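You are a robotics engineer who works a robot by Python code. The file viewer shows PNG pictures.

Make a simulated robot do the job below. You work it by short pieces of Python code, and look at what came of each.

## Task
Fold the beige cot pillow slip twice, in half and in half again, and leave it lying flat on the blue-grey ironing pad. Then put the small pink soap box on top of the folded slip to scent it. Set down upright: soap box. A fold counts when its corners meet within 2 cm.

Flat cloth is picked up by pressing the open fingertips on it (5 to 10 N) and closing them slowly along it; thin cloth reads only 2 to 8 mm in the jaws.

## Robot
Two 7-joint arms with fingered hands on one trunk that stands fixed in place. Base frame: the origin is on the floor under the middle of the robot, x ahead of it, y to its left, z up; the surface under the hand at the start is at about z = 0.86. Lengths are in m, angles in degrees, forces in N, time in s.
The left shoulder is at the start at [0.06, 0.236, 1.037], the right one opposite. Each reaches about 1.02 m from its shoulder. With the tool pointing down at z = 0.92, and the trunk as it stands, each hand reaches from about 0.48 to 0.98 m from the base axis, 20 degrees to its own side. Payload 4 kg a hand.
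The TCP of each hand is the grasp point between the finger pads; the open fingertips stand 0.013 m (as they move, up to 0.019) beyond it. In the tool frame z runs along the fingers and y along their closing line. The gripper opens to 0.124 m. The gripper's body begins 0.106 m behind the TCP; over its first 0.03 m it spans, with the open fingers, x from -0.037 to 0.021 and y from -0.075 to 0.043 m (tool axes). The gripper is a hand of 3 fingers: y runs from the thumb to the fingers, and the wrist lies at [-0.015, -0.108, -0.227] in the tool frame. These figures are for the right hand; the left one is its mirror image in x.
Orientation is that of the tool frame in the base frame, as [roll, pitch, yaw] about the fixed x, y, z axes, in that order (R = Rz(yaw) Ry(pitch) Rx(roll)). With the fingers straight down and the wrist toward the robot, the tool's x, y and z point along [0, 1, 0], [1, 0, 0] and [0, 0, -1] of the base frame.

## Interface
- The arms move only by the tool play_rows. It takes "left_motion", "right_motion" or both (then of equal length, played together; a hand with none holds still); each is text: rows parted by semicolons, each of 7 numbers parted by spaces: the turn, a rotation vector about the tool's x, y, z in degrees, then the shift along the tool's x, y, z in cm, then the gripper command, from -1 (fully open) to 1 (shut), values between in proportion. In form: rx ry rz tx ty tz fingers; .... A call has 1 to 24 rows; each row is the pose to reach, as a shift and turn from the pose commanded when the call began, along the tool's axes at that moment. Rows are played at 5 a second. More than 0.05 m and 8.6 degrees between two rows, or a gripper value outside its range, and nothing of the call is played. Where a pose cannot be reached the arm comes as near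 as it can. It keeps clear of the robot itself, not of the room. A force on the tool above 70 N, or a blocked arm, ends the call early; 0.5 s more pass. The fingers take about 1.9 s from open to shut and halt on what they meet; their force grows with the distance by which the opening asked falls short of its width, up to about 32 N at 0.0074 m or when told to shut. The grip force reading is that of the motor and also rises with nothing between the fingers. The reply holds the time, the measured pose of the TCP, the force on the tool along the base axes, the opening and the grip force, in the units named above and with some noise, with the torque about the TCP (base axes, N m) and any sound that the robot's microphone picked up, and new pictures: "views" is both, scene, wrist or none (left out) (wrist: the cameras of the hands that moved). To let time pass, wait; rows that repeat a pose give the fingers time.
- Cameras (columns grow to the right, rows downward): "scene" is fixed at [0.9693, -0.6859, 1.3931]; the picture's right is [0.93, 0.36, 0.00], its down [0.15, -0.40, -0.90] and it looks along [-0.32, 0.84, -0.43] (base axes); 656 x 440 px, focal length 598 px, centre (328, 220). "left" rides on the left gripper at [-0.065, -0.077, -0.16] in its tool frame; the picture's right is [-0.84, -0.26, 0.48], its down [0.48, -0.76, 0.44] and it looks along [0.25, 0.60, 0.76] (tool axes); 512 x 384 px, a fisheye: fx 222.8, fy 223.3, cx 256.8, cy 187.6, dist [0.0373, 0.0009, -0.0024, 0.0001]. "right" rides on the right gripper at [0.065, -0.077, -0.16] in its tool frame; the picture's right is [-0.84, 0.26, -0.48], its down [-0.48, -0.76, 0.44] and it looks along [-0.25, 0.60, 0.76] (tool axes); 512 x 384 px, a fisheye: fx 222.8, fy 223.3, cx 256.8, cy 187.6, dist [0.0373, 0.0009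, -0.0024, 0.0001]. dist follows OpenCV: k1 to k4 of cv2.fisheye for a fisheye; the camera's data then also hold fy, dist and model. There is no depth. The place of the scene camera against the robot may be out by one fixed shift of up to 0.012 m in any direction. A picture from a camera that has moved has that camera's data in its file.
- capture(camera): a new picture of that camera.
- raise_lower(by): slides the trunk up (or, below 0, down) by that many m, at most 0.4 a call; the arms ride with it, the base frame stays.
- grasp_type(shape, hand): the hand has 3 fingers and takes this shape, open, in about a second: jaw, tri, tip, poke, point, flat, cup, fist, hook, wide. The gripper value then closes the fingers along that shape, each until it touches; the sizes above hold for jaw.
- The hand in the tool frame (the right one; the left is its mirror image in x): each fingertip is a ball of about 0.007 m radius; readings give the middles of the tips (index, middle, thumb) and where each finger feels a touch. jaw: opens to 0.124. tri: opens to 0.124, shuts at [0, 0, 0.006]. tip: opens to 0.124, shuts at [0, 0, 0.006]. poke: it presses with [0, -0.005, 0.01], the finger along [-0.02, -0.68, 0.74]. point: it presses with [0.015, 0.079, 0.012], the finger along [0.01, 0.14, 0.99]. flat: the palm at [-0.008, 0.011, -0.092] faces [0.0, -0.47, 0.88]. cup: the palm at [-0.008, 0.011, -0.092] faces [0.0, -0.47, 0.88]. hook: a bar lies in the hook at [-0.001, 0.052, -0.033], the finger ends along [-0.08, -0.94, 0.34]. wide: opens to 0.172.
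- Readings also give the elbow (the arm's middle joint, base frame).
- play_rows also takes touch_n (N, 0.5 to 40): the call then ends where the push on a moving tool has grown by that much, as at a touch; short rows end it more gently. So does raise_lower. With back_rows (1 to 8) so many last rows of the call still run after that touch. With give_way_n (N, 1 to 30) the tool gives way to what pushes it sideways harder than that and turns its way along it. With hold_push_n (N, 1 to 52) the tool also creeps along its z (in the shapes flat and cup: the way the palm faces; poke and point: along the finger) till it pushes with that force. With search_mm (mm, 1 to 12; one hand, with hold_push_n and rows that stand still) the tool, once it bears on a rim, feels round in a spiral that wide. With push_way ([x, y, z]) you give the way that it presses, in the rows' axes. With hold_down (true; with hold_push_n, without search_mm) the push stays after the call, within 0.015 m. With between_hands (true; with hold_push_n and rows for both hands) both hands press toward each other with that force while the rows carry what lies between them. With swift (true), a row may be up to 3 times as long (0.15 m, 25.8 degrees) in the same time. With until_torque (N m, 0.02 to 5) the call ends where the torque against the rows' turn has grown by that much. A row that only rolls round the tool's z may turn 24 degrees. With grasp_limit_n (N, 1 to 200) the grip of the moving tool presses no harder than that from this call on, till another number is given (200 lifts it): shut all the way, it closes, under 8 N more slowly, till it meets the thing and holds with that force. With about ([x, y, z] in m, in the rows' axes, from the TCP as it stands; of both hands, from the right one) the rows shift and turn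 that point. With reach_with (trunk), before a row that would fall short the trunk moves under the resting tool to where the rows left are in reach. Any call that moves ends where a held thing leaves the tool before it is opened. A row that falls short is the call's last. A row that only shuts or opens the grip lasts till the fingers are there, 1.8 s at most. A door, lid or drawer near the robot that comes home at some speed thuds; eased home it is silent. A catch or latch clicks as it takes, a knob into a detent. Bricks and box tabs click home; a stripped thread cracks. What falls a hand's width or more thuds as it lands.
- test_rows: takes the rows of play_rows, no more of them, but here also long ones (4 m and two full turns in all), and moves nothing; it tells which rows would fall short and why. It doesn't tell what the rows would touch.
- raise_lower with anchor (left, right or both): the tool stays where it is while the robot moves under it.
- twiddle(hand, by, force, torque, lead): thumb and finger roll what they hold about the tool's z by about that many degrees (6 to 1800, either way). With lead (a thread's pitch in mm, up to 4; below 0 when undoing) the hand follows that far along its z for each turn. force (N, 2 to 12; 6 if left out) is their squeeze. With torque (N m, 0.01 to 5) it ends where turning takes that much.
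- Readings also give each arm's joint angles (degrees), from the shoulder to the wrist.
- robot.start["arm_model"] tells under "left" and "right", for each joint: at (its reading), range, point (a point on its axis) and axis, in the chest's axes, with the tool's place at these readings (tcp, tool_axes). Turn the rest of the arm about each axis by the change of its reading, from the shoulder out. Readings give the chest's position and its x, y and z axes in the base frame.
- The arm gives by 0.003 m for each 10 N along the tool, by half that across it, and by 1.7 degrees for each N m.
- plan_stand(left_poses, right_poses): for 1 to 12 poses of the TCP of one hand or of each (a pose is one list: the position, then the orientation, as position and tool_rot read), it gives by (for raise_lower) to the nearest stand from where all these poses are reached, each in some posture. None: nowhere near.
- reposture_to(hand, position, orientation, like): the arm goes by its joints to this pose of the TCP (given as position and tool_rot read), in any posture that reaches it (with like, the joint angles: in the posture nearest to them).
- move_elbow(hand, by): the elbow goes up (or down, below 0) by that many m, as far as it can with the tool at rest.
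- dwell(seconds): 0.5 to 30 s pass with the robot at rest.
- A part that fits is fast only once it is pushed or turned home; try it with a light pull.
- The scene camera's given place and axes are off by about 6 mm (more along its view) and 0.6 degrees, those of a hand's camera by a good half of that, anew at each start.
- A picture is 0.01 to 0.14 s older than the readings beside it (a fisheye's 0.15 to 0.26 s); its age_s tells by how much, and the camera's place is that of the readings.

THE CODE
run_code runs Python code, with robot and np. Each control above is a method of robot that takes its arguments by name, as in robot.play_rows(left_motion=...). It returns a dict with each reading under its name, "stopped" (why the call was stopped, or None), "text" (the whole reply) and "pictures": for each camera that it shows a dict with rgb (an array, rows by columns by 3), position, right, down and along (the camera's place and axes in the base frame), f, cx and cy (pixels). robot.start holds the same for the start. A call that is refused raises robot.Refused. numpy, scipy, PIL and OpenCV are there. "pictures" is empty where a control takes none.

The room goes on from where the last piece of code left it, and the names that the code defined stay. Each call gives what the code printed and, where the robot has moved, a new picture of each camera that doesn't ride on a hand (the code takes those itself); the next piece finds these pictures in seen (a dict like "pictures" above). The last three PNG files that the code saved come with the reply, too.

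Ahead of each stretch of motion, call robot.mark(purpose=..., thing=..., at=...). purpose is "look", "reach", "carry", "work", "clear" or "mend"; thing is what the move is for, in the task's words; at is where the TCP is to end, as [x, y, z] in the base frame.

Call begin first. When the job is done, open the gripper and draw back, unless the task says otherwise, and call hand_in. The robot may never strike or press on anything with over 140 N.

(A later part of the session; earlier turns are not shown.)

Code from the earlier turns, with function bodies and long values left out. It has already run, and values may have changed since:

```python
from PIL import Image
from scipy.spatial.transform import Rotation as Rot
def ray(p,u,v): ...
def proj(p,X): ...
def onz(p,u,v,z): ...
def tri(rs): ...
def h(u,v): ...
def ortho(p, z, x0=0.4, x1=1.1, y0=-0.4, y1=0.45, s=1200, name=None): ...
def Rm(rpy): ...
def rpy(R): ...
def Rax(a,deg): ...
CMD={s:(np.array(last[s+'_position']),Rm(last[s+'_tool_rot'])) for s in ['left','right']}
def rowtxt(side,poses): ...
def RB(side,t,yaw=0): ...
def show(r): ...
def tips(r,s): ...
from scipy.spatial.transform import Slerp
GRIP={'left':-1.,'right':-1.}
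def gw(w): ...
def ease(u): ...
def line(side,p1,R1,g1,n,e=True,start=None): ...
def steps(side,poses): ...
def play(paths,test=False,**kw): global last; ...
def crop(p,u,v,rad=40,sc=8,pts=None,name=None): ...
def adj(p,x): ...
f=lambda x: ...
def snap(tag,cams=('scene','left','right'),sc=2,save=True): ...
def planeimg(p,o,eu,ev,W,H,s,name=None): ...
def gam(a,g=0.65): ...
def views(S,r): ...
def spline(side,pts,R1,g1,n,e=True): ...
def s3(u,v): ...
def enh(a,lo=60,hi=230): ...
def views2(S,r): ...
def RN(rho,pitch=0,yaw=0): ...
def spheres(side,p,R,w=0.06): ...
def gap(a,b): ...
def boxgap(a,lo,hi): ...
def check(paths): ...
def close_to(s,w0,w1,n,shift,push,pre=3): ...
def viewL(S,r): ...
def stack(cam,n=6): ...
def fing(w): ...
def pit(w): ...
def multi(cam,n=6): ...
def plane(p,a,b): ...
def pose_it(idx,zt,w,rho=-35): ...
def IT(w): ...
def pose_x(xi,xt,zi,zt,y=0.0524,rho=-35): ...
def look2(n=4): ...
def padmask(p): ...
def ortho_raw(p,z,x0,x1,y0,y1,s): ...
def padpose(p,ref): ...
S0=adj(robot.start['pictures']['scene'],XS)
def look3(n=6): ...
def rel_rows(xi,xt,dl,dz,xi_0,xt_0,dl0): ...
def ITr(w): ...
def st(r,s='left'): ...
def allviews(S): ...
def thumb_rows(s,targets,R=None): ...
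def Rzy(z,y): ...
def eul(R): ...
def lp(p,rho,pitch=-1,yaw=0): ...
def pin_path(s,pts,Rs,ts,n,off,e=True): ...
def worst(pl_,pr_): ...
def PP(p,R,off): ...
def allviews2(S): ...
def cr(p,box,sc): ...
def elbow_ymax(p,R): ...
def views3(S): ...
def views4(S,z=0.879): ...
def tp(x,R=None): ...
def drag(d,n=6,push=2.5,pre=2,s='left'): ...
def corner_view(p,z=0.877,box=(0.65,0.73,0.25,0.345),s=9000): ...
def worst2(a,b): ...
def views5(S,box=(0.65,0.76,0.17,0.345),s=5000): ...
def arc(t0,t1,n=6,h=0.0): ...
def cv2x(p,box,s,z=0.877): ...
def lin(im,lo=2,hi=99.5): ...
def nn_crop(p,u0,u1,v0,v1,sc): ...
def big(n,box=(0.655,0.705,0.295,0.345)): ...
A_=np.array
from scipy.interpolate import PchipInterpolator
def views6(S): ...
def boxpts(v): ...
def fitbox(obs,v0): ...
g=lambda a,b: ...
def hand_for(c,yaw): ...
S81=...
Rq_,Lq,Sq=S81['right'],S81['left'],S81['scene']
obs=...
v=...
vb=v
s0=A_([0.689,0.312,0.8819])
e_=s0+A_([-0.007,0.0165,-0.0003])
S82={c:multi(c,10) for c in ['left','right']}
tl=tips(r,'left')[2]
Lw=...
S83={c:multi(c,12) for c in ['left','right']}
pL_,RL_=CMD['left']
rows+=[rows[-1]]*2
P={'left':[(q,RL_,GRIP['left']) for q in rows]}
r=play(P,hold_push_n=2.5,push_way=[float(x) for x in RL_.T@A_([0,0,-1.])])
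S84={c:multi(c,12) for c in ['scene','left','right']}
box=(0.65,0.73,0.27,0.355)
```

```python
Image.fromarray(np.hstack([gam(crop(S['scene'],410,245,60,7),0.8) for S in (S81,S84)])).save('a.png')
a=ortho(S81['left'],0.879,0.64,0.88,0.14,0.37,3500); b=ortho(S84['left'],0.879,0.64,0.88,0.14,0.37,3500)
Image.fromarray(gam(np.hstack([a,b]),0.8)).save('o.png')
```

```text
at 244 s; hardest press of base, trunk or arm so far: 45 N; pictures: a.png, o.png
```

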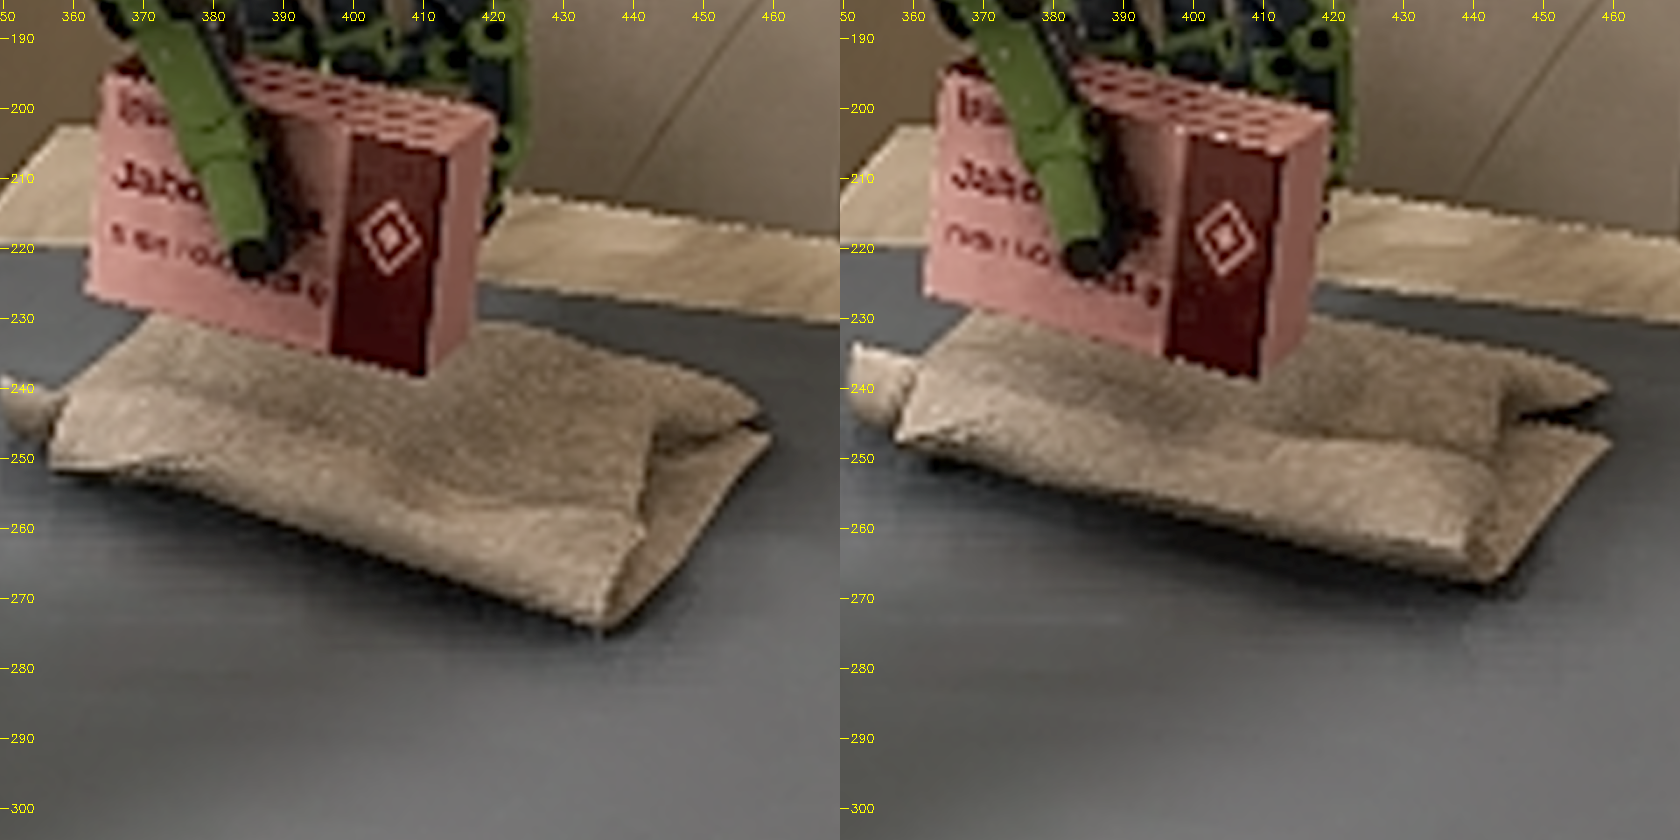

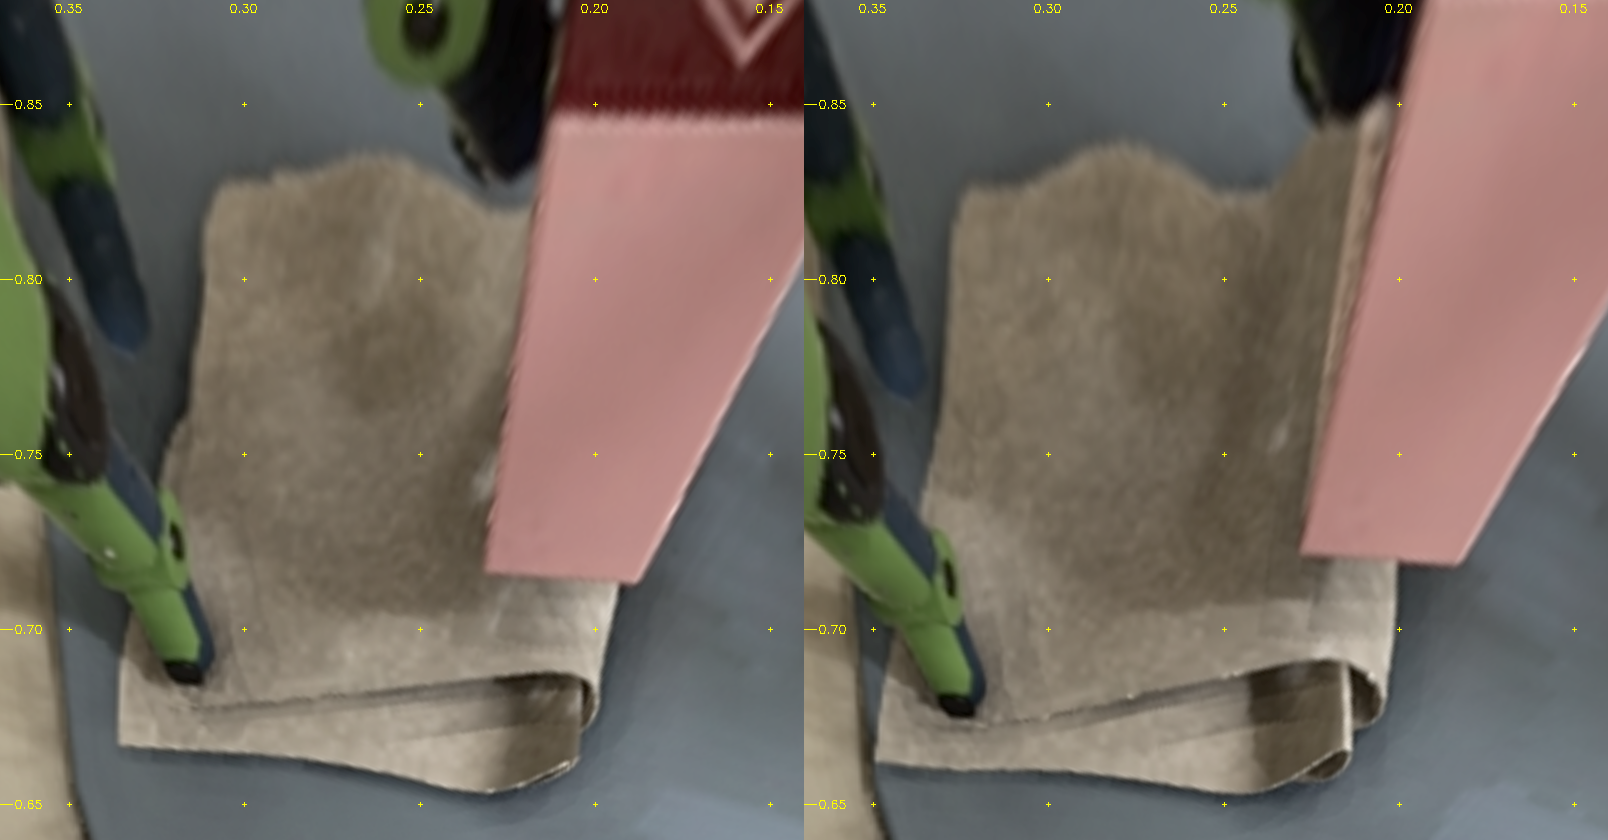

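```python
for s in ['left','right']: CMD[s]=(np.array(r[s+'_position']),Rm(r[s+'_tool_rot']))
# box in hand, from the fit at S81
Rh81=Rm([172.1,21.8,173.2]); ph81=A_([0.7233,0.2165,0.9636])
HB_R=Rh81.T@Rot.from_euler('xyz',vb[3:],degrees=True).as_matrix(); HB_p=Rh81.T@(vb[:3]-ph81)
def hand_for(c,yaw,pitch=0):
    R_=Rax([0,0,1],yaw)@Rax([0,1,0],pitch)@HB_R.T; return A_(c)-R_@HB_p,R_
pt,Rt=hand_for([0.778,0.224,0.950],-4,6)
tl=tips(r,'left')[2]
Lw=[tl+[0,0,0.004],[0.679,0.323,0.890],[0.672,0.316,0.891],[0.668,0.3125,0.888],[0.6675,0.312,0.883],[0.6675,0.312,0.8802],[0.6675,0.312,0.8797],[0.6675,0.312,0.8797],[0.6675,0.312,0.8797]]
PR=line('right',pt,Rt,GRIP['right'],6); PR+=[PR[-1]]*3
P={'left':thumb_rows('left',Lw),'right':PR}
check(P); t_=play(P,test=True); print(elbow_ymax(*P['left'][-1][:2]))
if 'every row is in reach' in t_['text']:
    robot.mark(purpose='mend',thing='pillow slip',at=list(map(float,P['left'][-1][0])))
    r=play(P)
    st(r,'left'); st(r,'right')
    S85={c:multi(c,10) for c in ['scene','left','right']}
    box=(0.65,0.73,0.27,0.36)
    Image.fromarray(np.hstack([corner_view(S85['left'],0.877,box,8500),corner_view(S85['right'],0.877,box,8500)])).save('b.png')
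    a=ortho(S85['left'],0.879,0.64,0.88,0.14,0.37,3500); b=ortho(S85['right'],0.879,0.64,0.88,0.14,0.37,3500)
    Image.fromarray(gam(np.hstack([a,b]),0.8)).save('o.png')
    Image.fromarray(gam(crop(S85['scene'],410,240,62,8),0.8)).save('a.png')
```

```text
hands [0.057 0.061 0.061 0.066 0.074 0.077 0.078 0.078 0.078]
left {'soap': np.float64(0.374), 'iron': np.float64(0.44), 'handle': np.float64(0.473)} top(body) 0.026
right {'soap': np.float64(0.249), 'iron': np.float64(0.281), 'handle': np.float64(0.271)} top(body) 0.102
{'left': (np.float64(0.0099), 0), 'right': (np.float64(0.0121), np.float64(1.73))}
every row is in reach
left fingertips at the last pose, as now bent (base frame): [[0.729, 0.318, 0.904], [0.669, 0.33, 0.947], [0.669, 0.311, 0.879]]
right fingertips at the last pose, as now bent (base frame): [[0.771, 0.247, 0.961], [0.787, 0.246, 0.966], [0.778, 0.198, 0.949]]
0.594
left idx [0.7283 0.3183 0.9038] thb [0.6683 0.3105 0.8795] w 0.0489 F [-1.0, -0.8, 2.2] tq [-0.03, 0.11, 0.01] grip 0.1 touch None | None
  pos [0.6965, 0.3153, 0.8976] [159.9, 7.6, 93.0] cmd [0.6957 0.3154 0.8973]
right idx [0.7699 0.2486 0.96  ] thb [0.7781 0.199  0.9487] w 0.0378 F [0.4, -0.2, -1.4] tq [-0.04, 0.01, 0.01] grip 12.5 touch [[0.008, 0.0223, 0.0043], [-0.0085, 0.023, 0.004], [0.0037, -0.0065, -0.0164]] | None
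  pos [0.7761, 0.2203, 0.9614] [167.4, 16.4, 175.1] cmd [0.7775 0.2183 0.9627]
at 246 s; hardest press of base, trunk or arm so far: 45 N; pictures: scene, b.png, o.png, a.png
```

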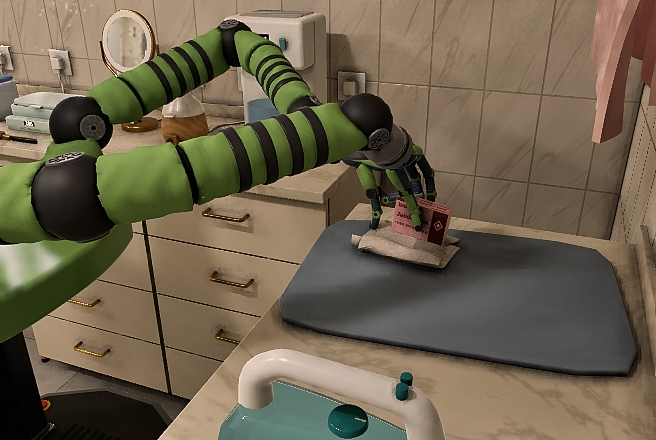

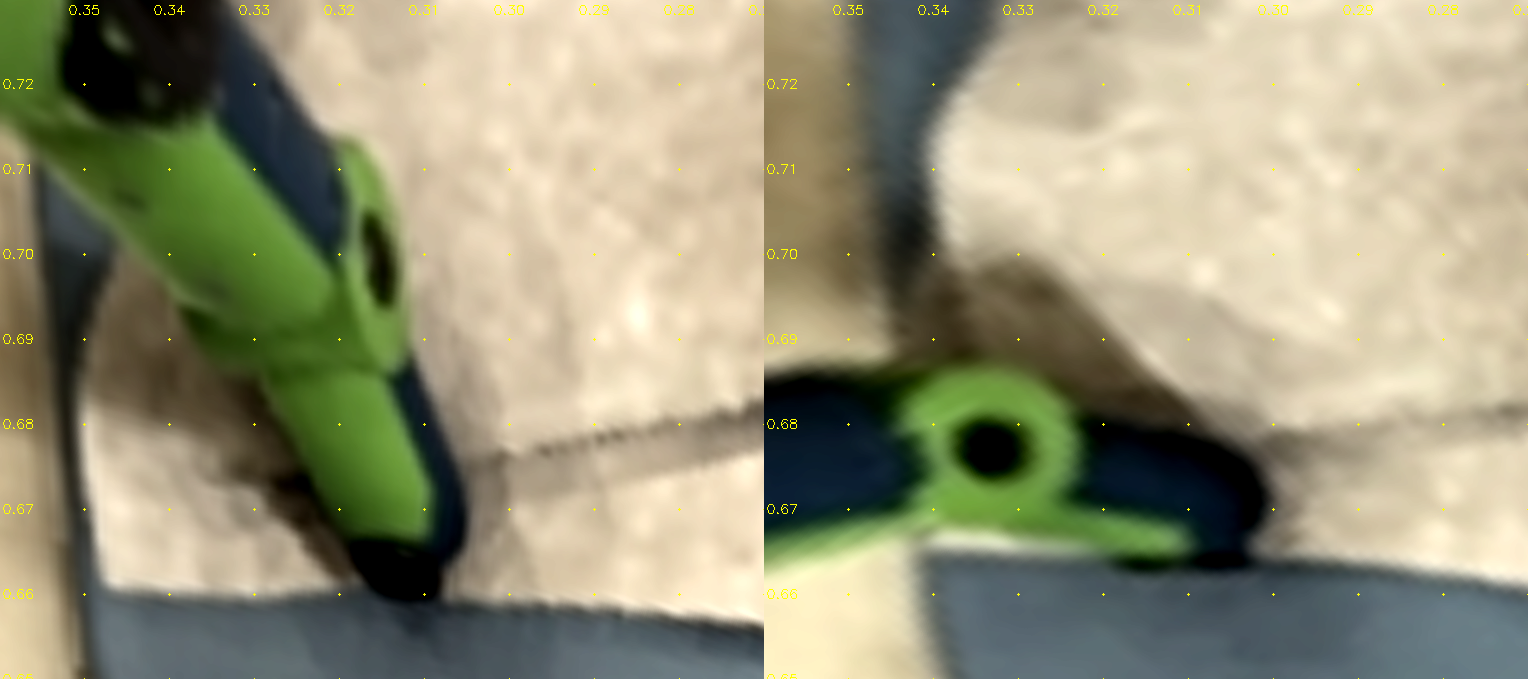

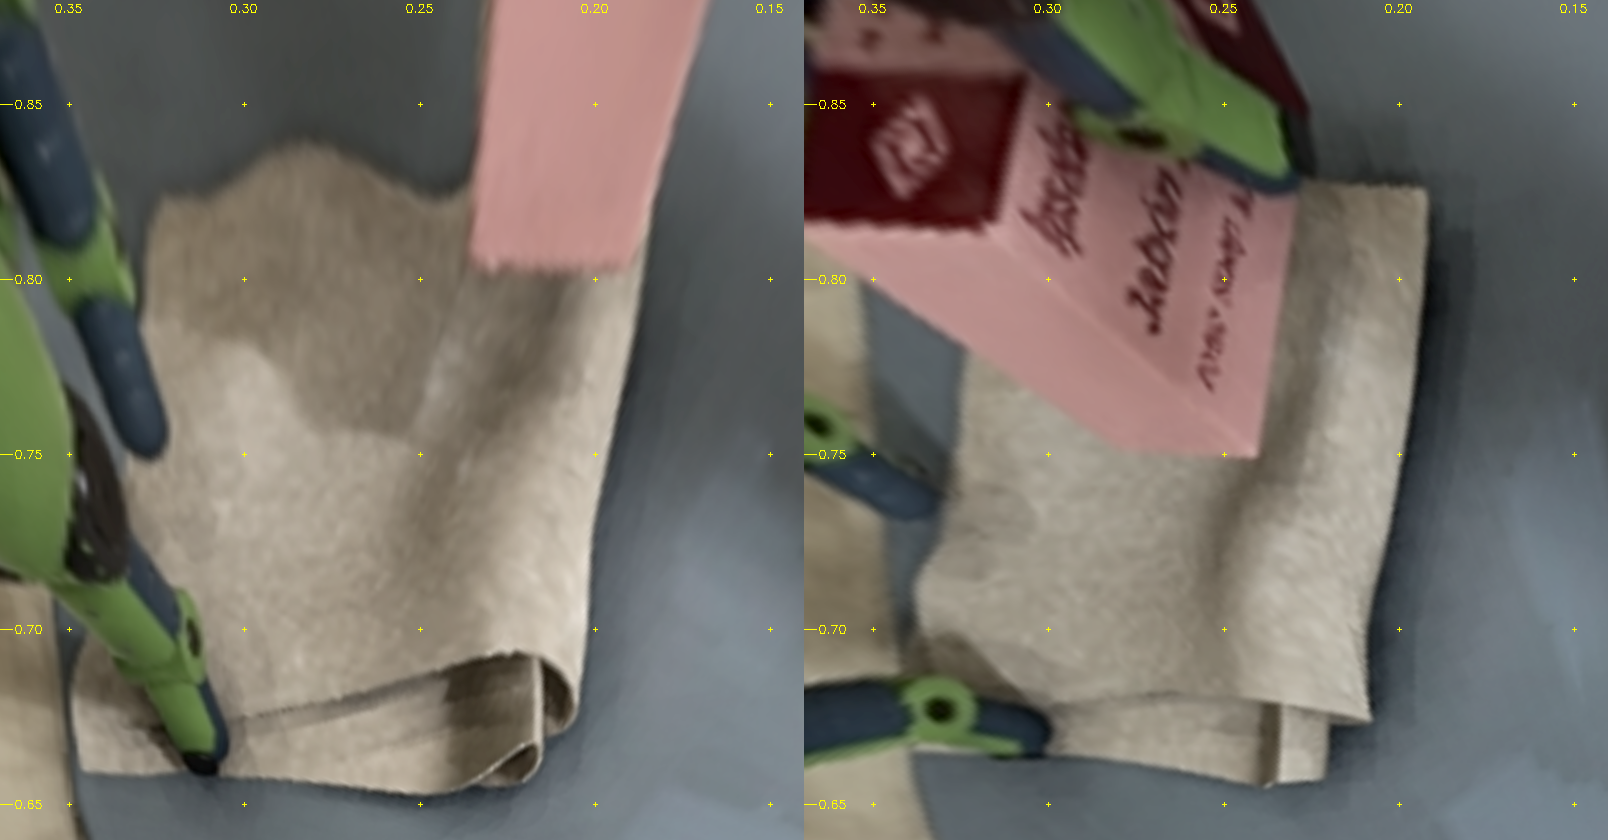

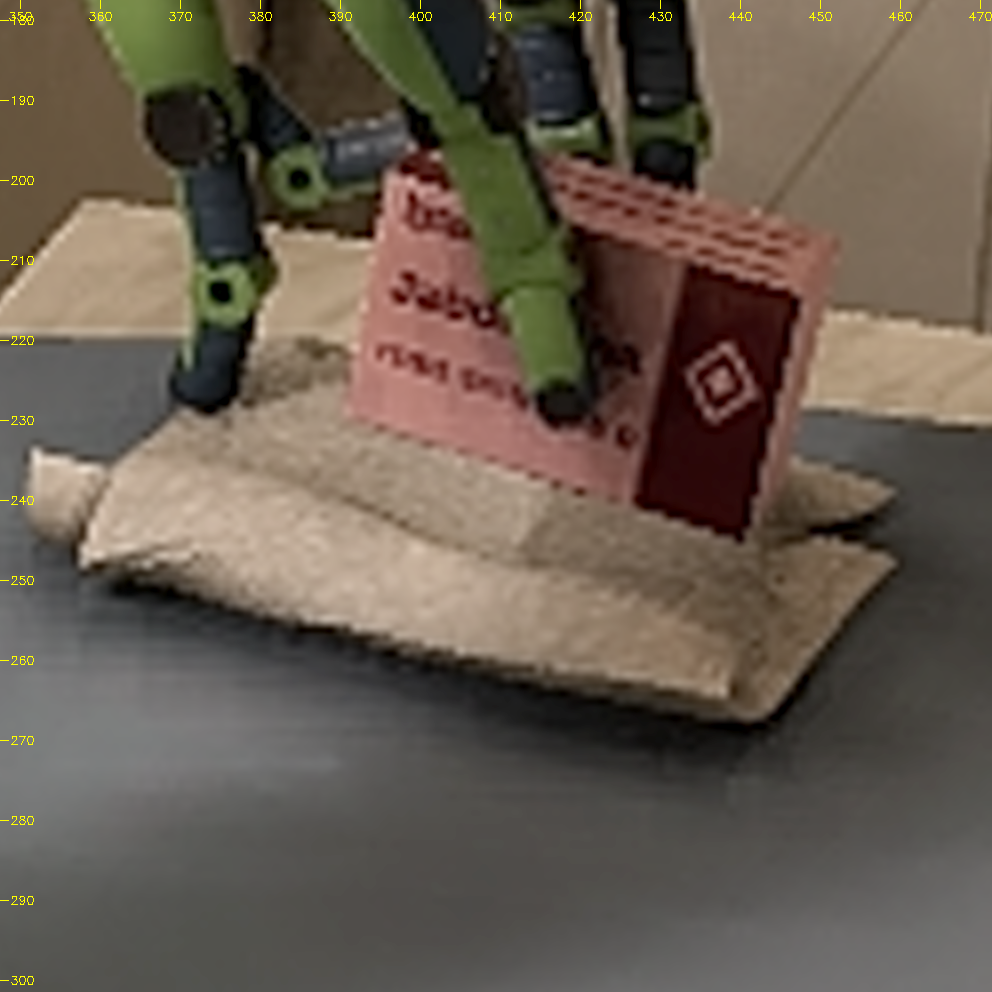

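```python
pL_,RL_=CMD['left']
rows=[pL_+np.array([0.003*k,-0.012*k,0]) for k in ease(np.arange(1,9)/8)]
rows+=[rows[-1]]*2
P={'left':[(q,RL_,GRIP['left']) for q in rows]}
robot.mark(purpose='mend',thing='pillow slip',at=list(map(float,rows[-1])))
r=play(P,hold_push_n=1.5,push_way=[float(x) for x in RL_.T@A_([0,0,-1.])])
st(r,'left'); st(r,'right')
S86={c:multi(c,10) for c in ['scene','left','right']}
def views7(S):
    box=(0.65,0.73,0.27,0.36)
    Image.fromarray(np.hstack([corner_view(S['left'],0.877,box,8500),corner_view(S['right'],0.877,box,8500)])).save('b.png')
    a=ortho(S['left'],0.879,0.64,0.88,0.14,0.37,3500); b=ortho(S['right'],0.879,0.64,0.88,0.14,0.37,3500)
    Image.fromarray(gam(np.hstack([a,b]),0.8)).save('o.png')
    Image.fromarray(gam(crop(S['scene'],410,240,62,8),0.8)).save('a.png')
views7(S86); print(padpose(S86['scene'],S0))
```

```text
left idx [0.7318 0.3063 0.904 ] thb [0.6713 0.2993 0.8799] w 0.0485 F [-0.4, -0.2, 1.9] tq [0.02, 0.02, -0.04] grip 0.1 touch None | None
  pos [0.6999, 0.3034, 0.8978] [159.9, 7.7, 92.8] cmd [0.6999 0.3034 0.8978]
right idx [0.7699 0.2486 0.9601] thb [0.7781 0.199  0.9488] w 0.0376 F [0.1, 0.7, -0.8] tq [0.01, -0.02, 0.04] grip 11.7 touch [[0.0075, 0.022, 0.004], [-0.0088, 0.022, 0.0041], [0.0028, -0.0058, -0.0161]] | None
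  pos [0.7761, 0.2203, 0.9615] [167.4, 16.4, 175.1] cmd [0.7775 0.2183 0.9627]
[1.84 0.88 1.44]
at 249 s; hardest press of base, trunk or arm so far: 45 N; pictures: scene, b.png, o.png, a.png
```

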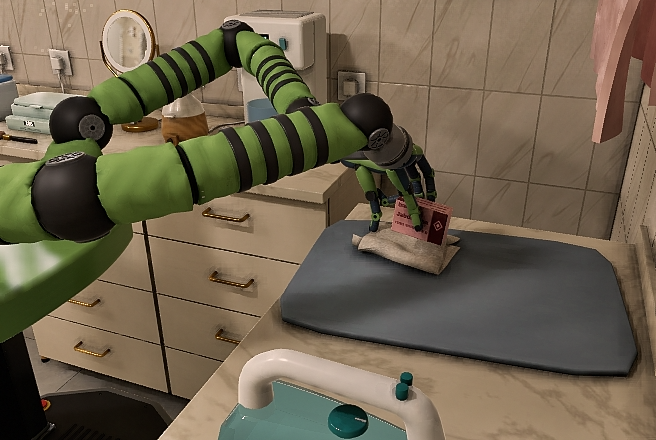

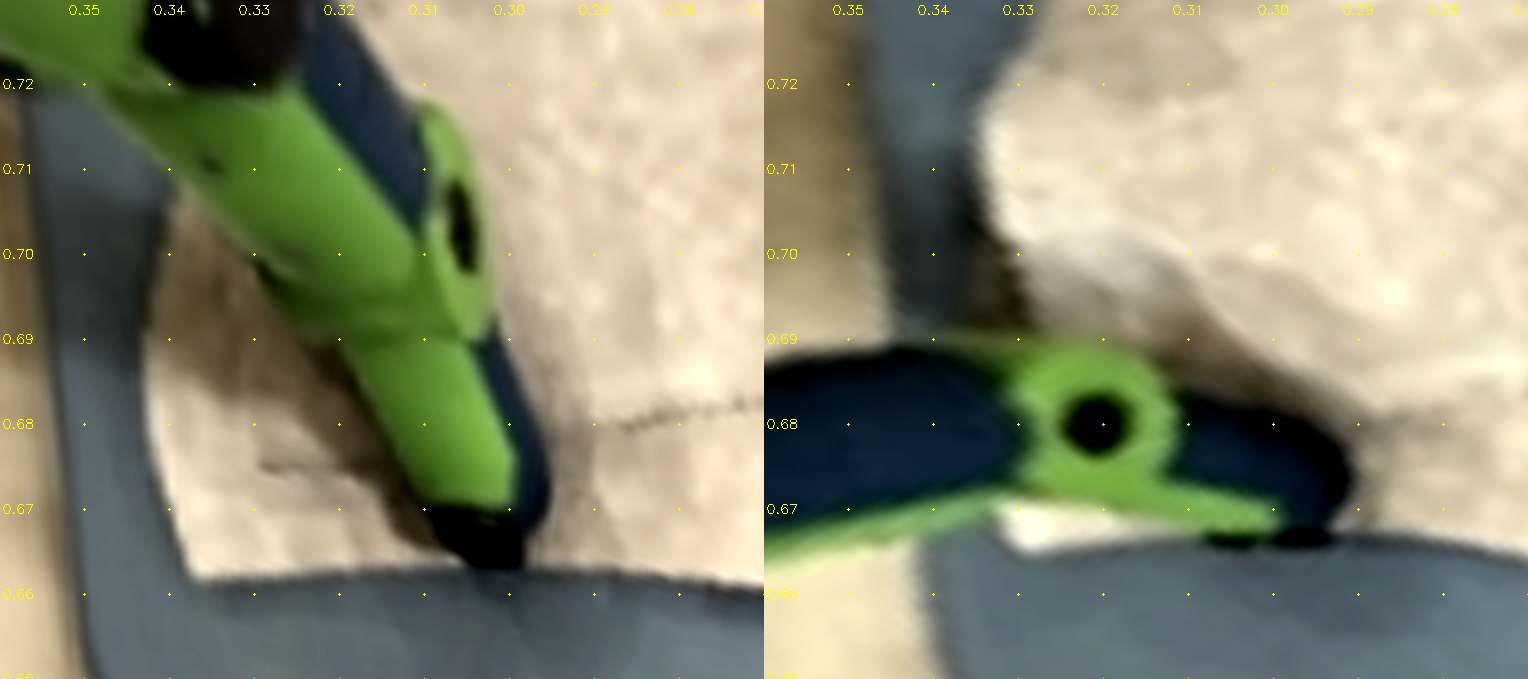

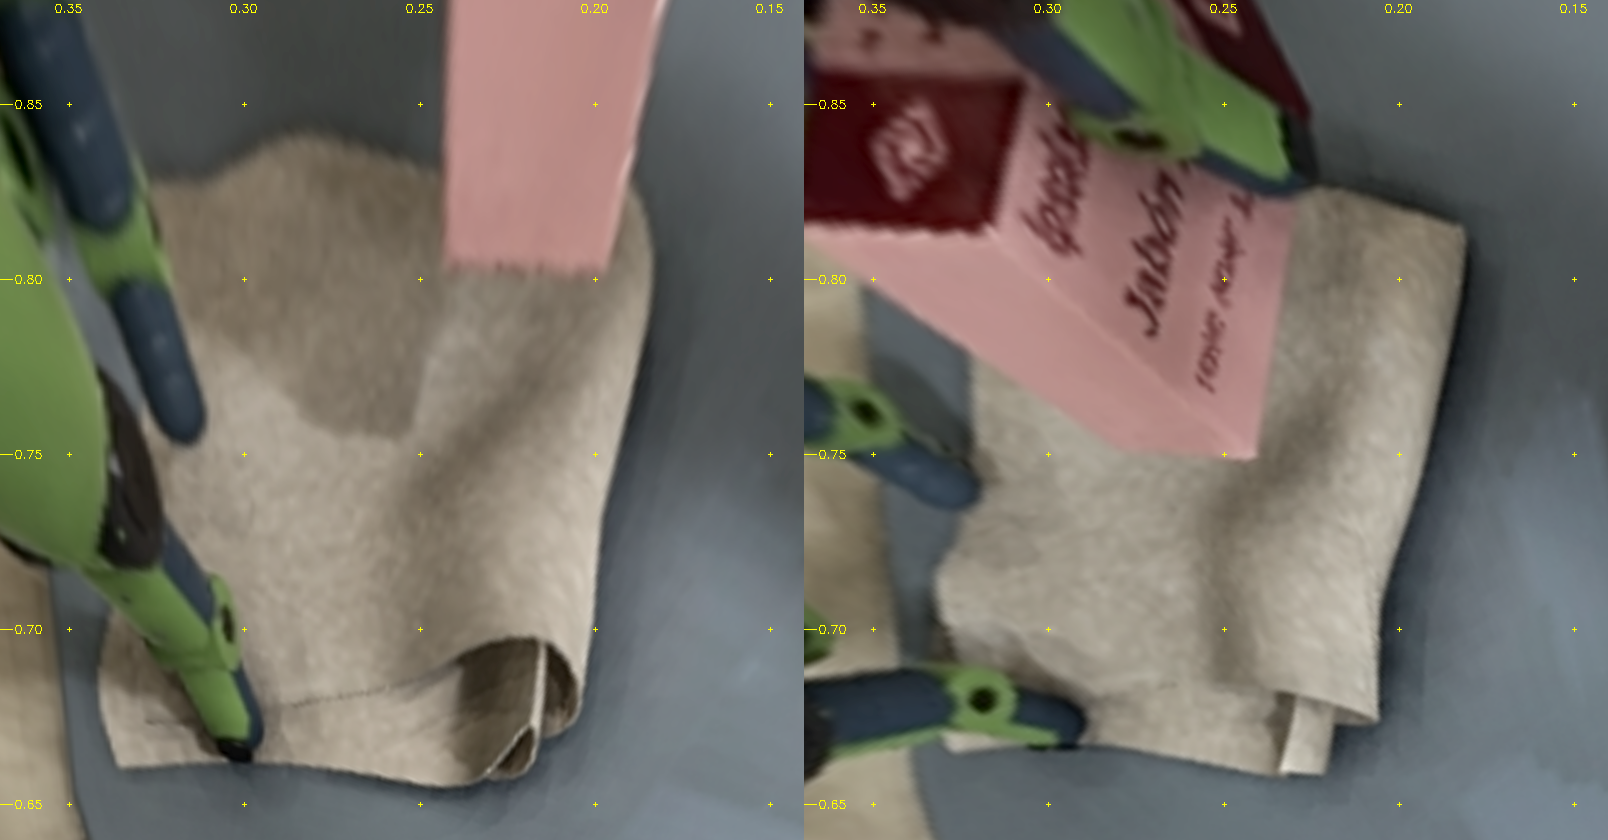

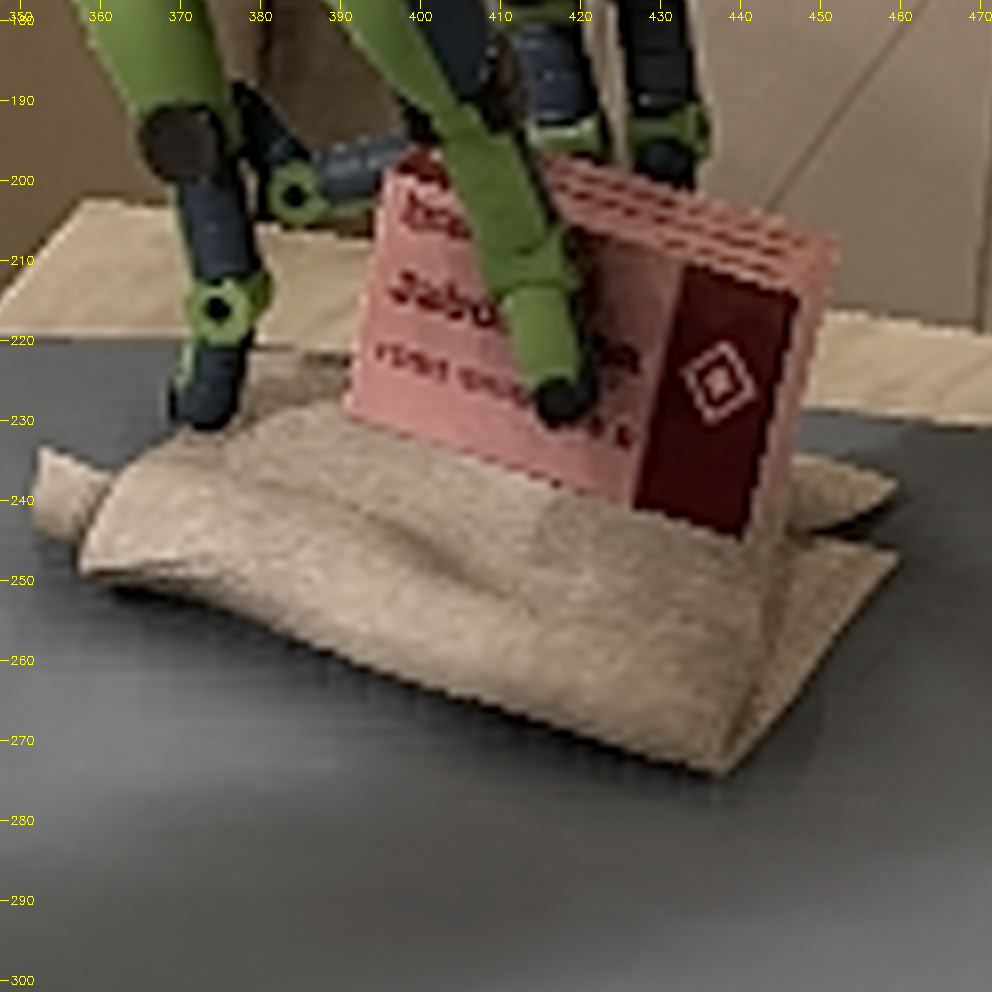

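```python
Rq_,Lq,Sq=S86['right'],S86['left'],S86['scene']
Rh=Rm(r['right_tool_rot']); ph=A_(r['right_position'])
v0=np.r_[ph+Rh@HB_p,Rot.from_matrix(Rh@HB_R).as_euler('xyz',degrees=True)]
print(v0.round(4))
pts=np.array(list(boxpts(v0).values()))
Image.fromarray(gam(crop(Rq_,240,230,65,8,pts),0.85)).save('b.png')
u,v_=proj(Lq,v0[:3])[0]; print(u,v_)
Image.fromarray(gam(crop(Lq,u,v_+5,50,10,pts),0.85)).save('c.png')
```

```text
[ 0.7766  0.226   0.9488 -0.041   6.0374 -4.1636]
310.5766324071356 116.55911493071513
at 249 s; hardest press of base, trunk or arm so far: 45 N; pictures: b.png, c.png
```

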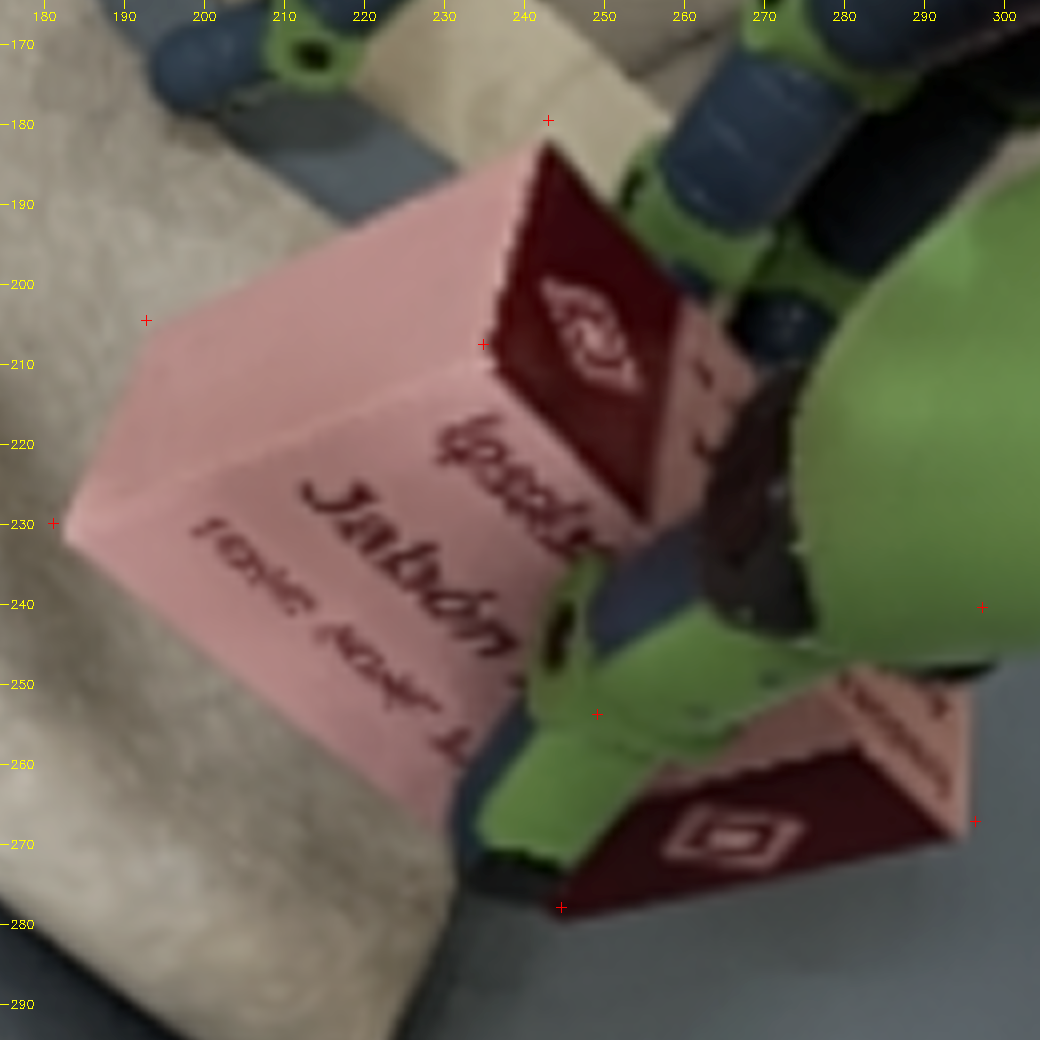

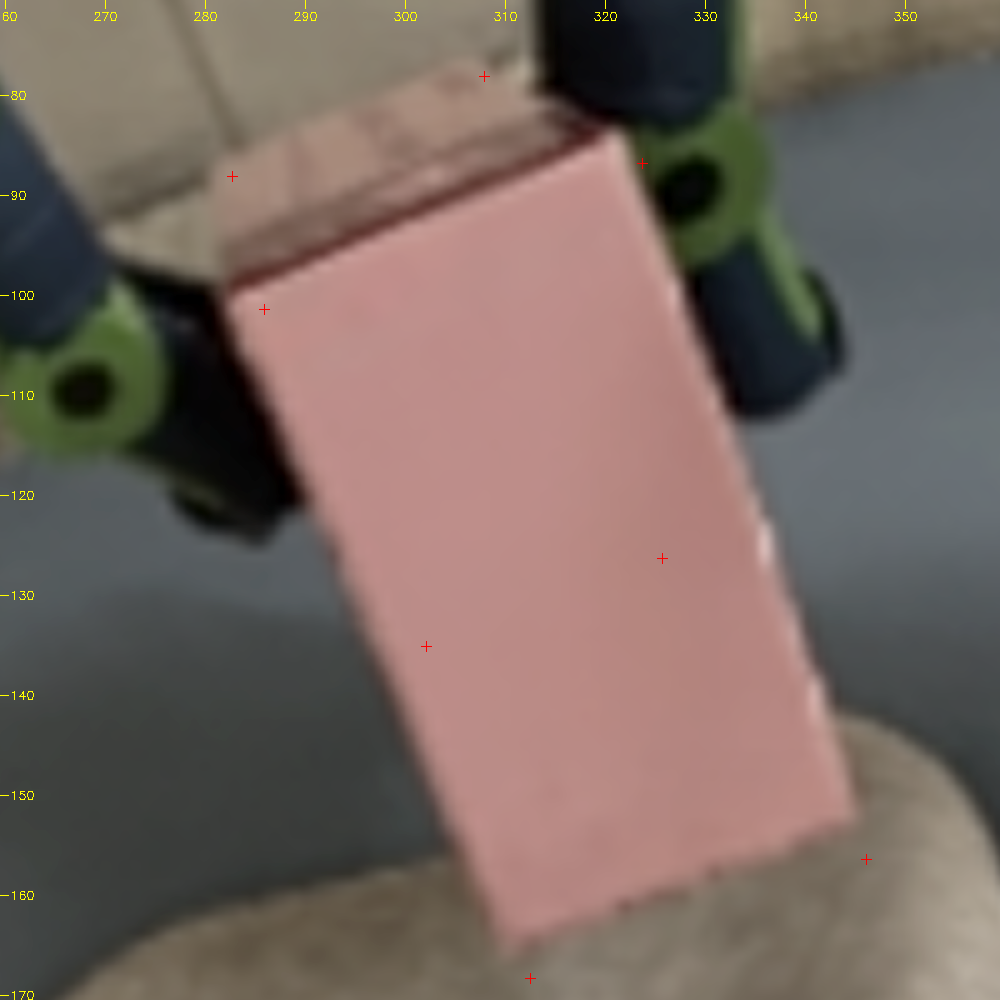

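```python
obs=[(Rq_,(-1,1,1),(243,181.7)),(Rq_,(-1,-1,1),(235.5,210)),(Rq_,(-1,-1,-1),(182,231.7)),(Rq_,(-1,1,-1),(193.5,206)),(Rq_,(1,-1,1),(295.3,269.7)),(Rq_,(1,-1,-1),(243.5,279.7)),
     (Lq,(-1,1,1),(282,100)),(Lq,(-1,-1,1),(321,83)),(Lq,(-1,-1,-1),(345.5,152.3)),(Lq,(-1,1,-1),(310,166))]
for ob in (obs[:6],obs):
    v,res=fitbox(ob,v0); print(v.round(4),np.abs(res).max().round(1))
HB_R=Rh.T@Rot.from_euler('xyz',v[3:],degrees=True).as_matrix(); HB_p=Rh.T@(v[:3]-ph)
for s in ['left','right']: CMD[s]=(np.array(r[s+'_position']),Rm(r[s+'_tool_rot']))
pa,Ra=hand_for([0.745,0.065,0.9015],-4); print(pa)
p0=CMD['right'][0]
W_=np.array([p0,[0.765,0.15,0.962],[pa[0]+0.003,pa[1]+0.015,0.945],pa+[0,0,0.012],pa])
d=np.r_[0,np.cumsum(np.linalg.norm(np.diff(W_,axis=0),axis=1))]; d/=d[-1]
cs=PchipInterpolator(d,W_)
ks=np.array([0.03,0.12,0.27,0.44,0.60,0.74,0.85,0.92,0.965,0.99,1,1,1])
sl=Slerp([0,1],Rot.from_matrix([CMD['right'][1],Ra]))
PR=[(cs(k),sl(float(min(1,k/0.7))).as_matrix(),GRIP['right']) for k in ks]
tl=tips(r,'left')[2]
Lw=[tl+[0,0,0.004],[0.673,0.302,0.890],[0.679,0.310,0.893],[0.684,0.316,0.892],[0.685,0.317,0.888],[0.685,0.317,0.8845],[0.685,0.317,0.8825]]+[[0.685,0.317,0.8815]]*6
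P={'left':thumb_rows('left',Lw),'right':PR}
check(P); t_=play(P,test=True)
if 'every row is in reach' in t_['text']:
    robot.mark(purpose='mend',thing='soap box',at=list(map(float,pa)))
    r=play(P)
    st(r,'left'); st(r,'right')
    S87={c:multi(c,8) for c in ['scene','left','right']}
    views7(S87); Image.fromarray(gam(crop(S87['scene'],400,260,70,7),0.8)).save('a.png')
```

```text
[ 0.7784  0.2255  0.9468 -0.2751  6.5187 -4.9097] 0.5
[ 0.7781  0.2251  0.9485 -0.9728  7.3841 -5.1822] 2.9
[0.74142087 0.06004888 0.9140651 ]
hands [0.066 0.075 0.102 0.135 0.156 0.171 0.183 0.189 0.19  0.19  0.191 0.191
 0.191]
left {'soap': np.float64(0.364), 'iron': np.float64(0.429), 'handle': np.float64(0.461)} top(body) 0.029
right {'soap': np.float64(0.095), 'iron': np.float64(0.131), 'handle': np.float64(0.102)} top(body) 0.051
{'left': (np.float64(0.0104), 0), 'right': (np.float64(0.0318), np.float64(1.83))}
every row is in reach
left fingertips at the last pose, as now bent (base frame): [[0.745, 0.324, 0.906], [0.685, 0.336, 0.95], [0.685, 0.318, 0.882]]
right fingertips at the last pose, as now bent (base frame): [[0.737, 0.087, 0.913], [0.753, 0.086, 0.92], [0.747, 0.038, 0.902]]
left idx [0.7445 0.3243 0.9077] thb [0.6842 0.3173 0.8835] w 0.0494 F [0.2, -0.4, 0.5] tq [0.01, 0.01, 0.04] grip 0.2 touch None | None
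  pos [0.7127, 0.3214, 0.9014] [159.8, 7.7, 92.8] cmd [0.7136 0.3211 0.8994]
right idx [0.7378 0.0857 0.9126] thb [0.7483 0.0383 0.9018] w 0.0379 F [0.0, 0.7, -0.6] tq [0.02, -0.03, -0.01] grip 12.1 touch [[0.0079, 0.022, 0.0038], [-0.0092, 0.0215, 0.0024], [0.0029, -0.0057, -0.0163]] | None
  pos [0.7439, 0.0586, 0.9143] [166.3, 23.8, 176.2] cmd [0.7414 0.06   0.9141]
at 252 s; hardest press of base, trunk or arm so far: 45 N; pictures: scene, b.png, o.png, a.png
```

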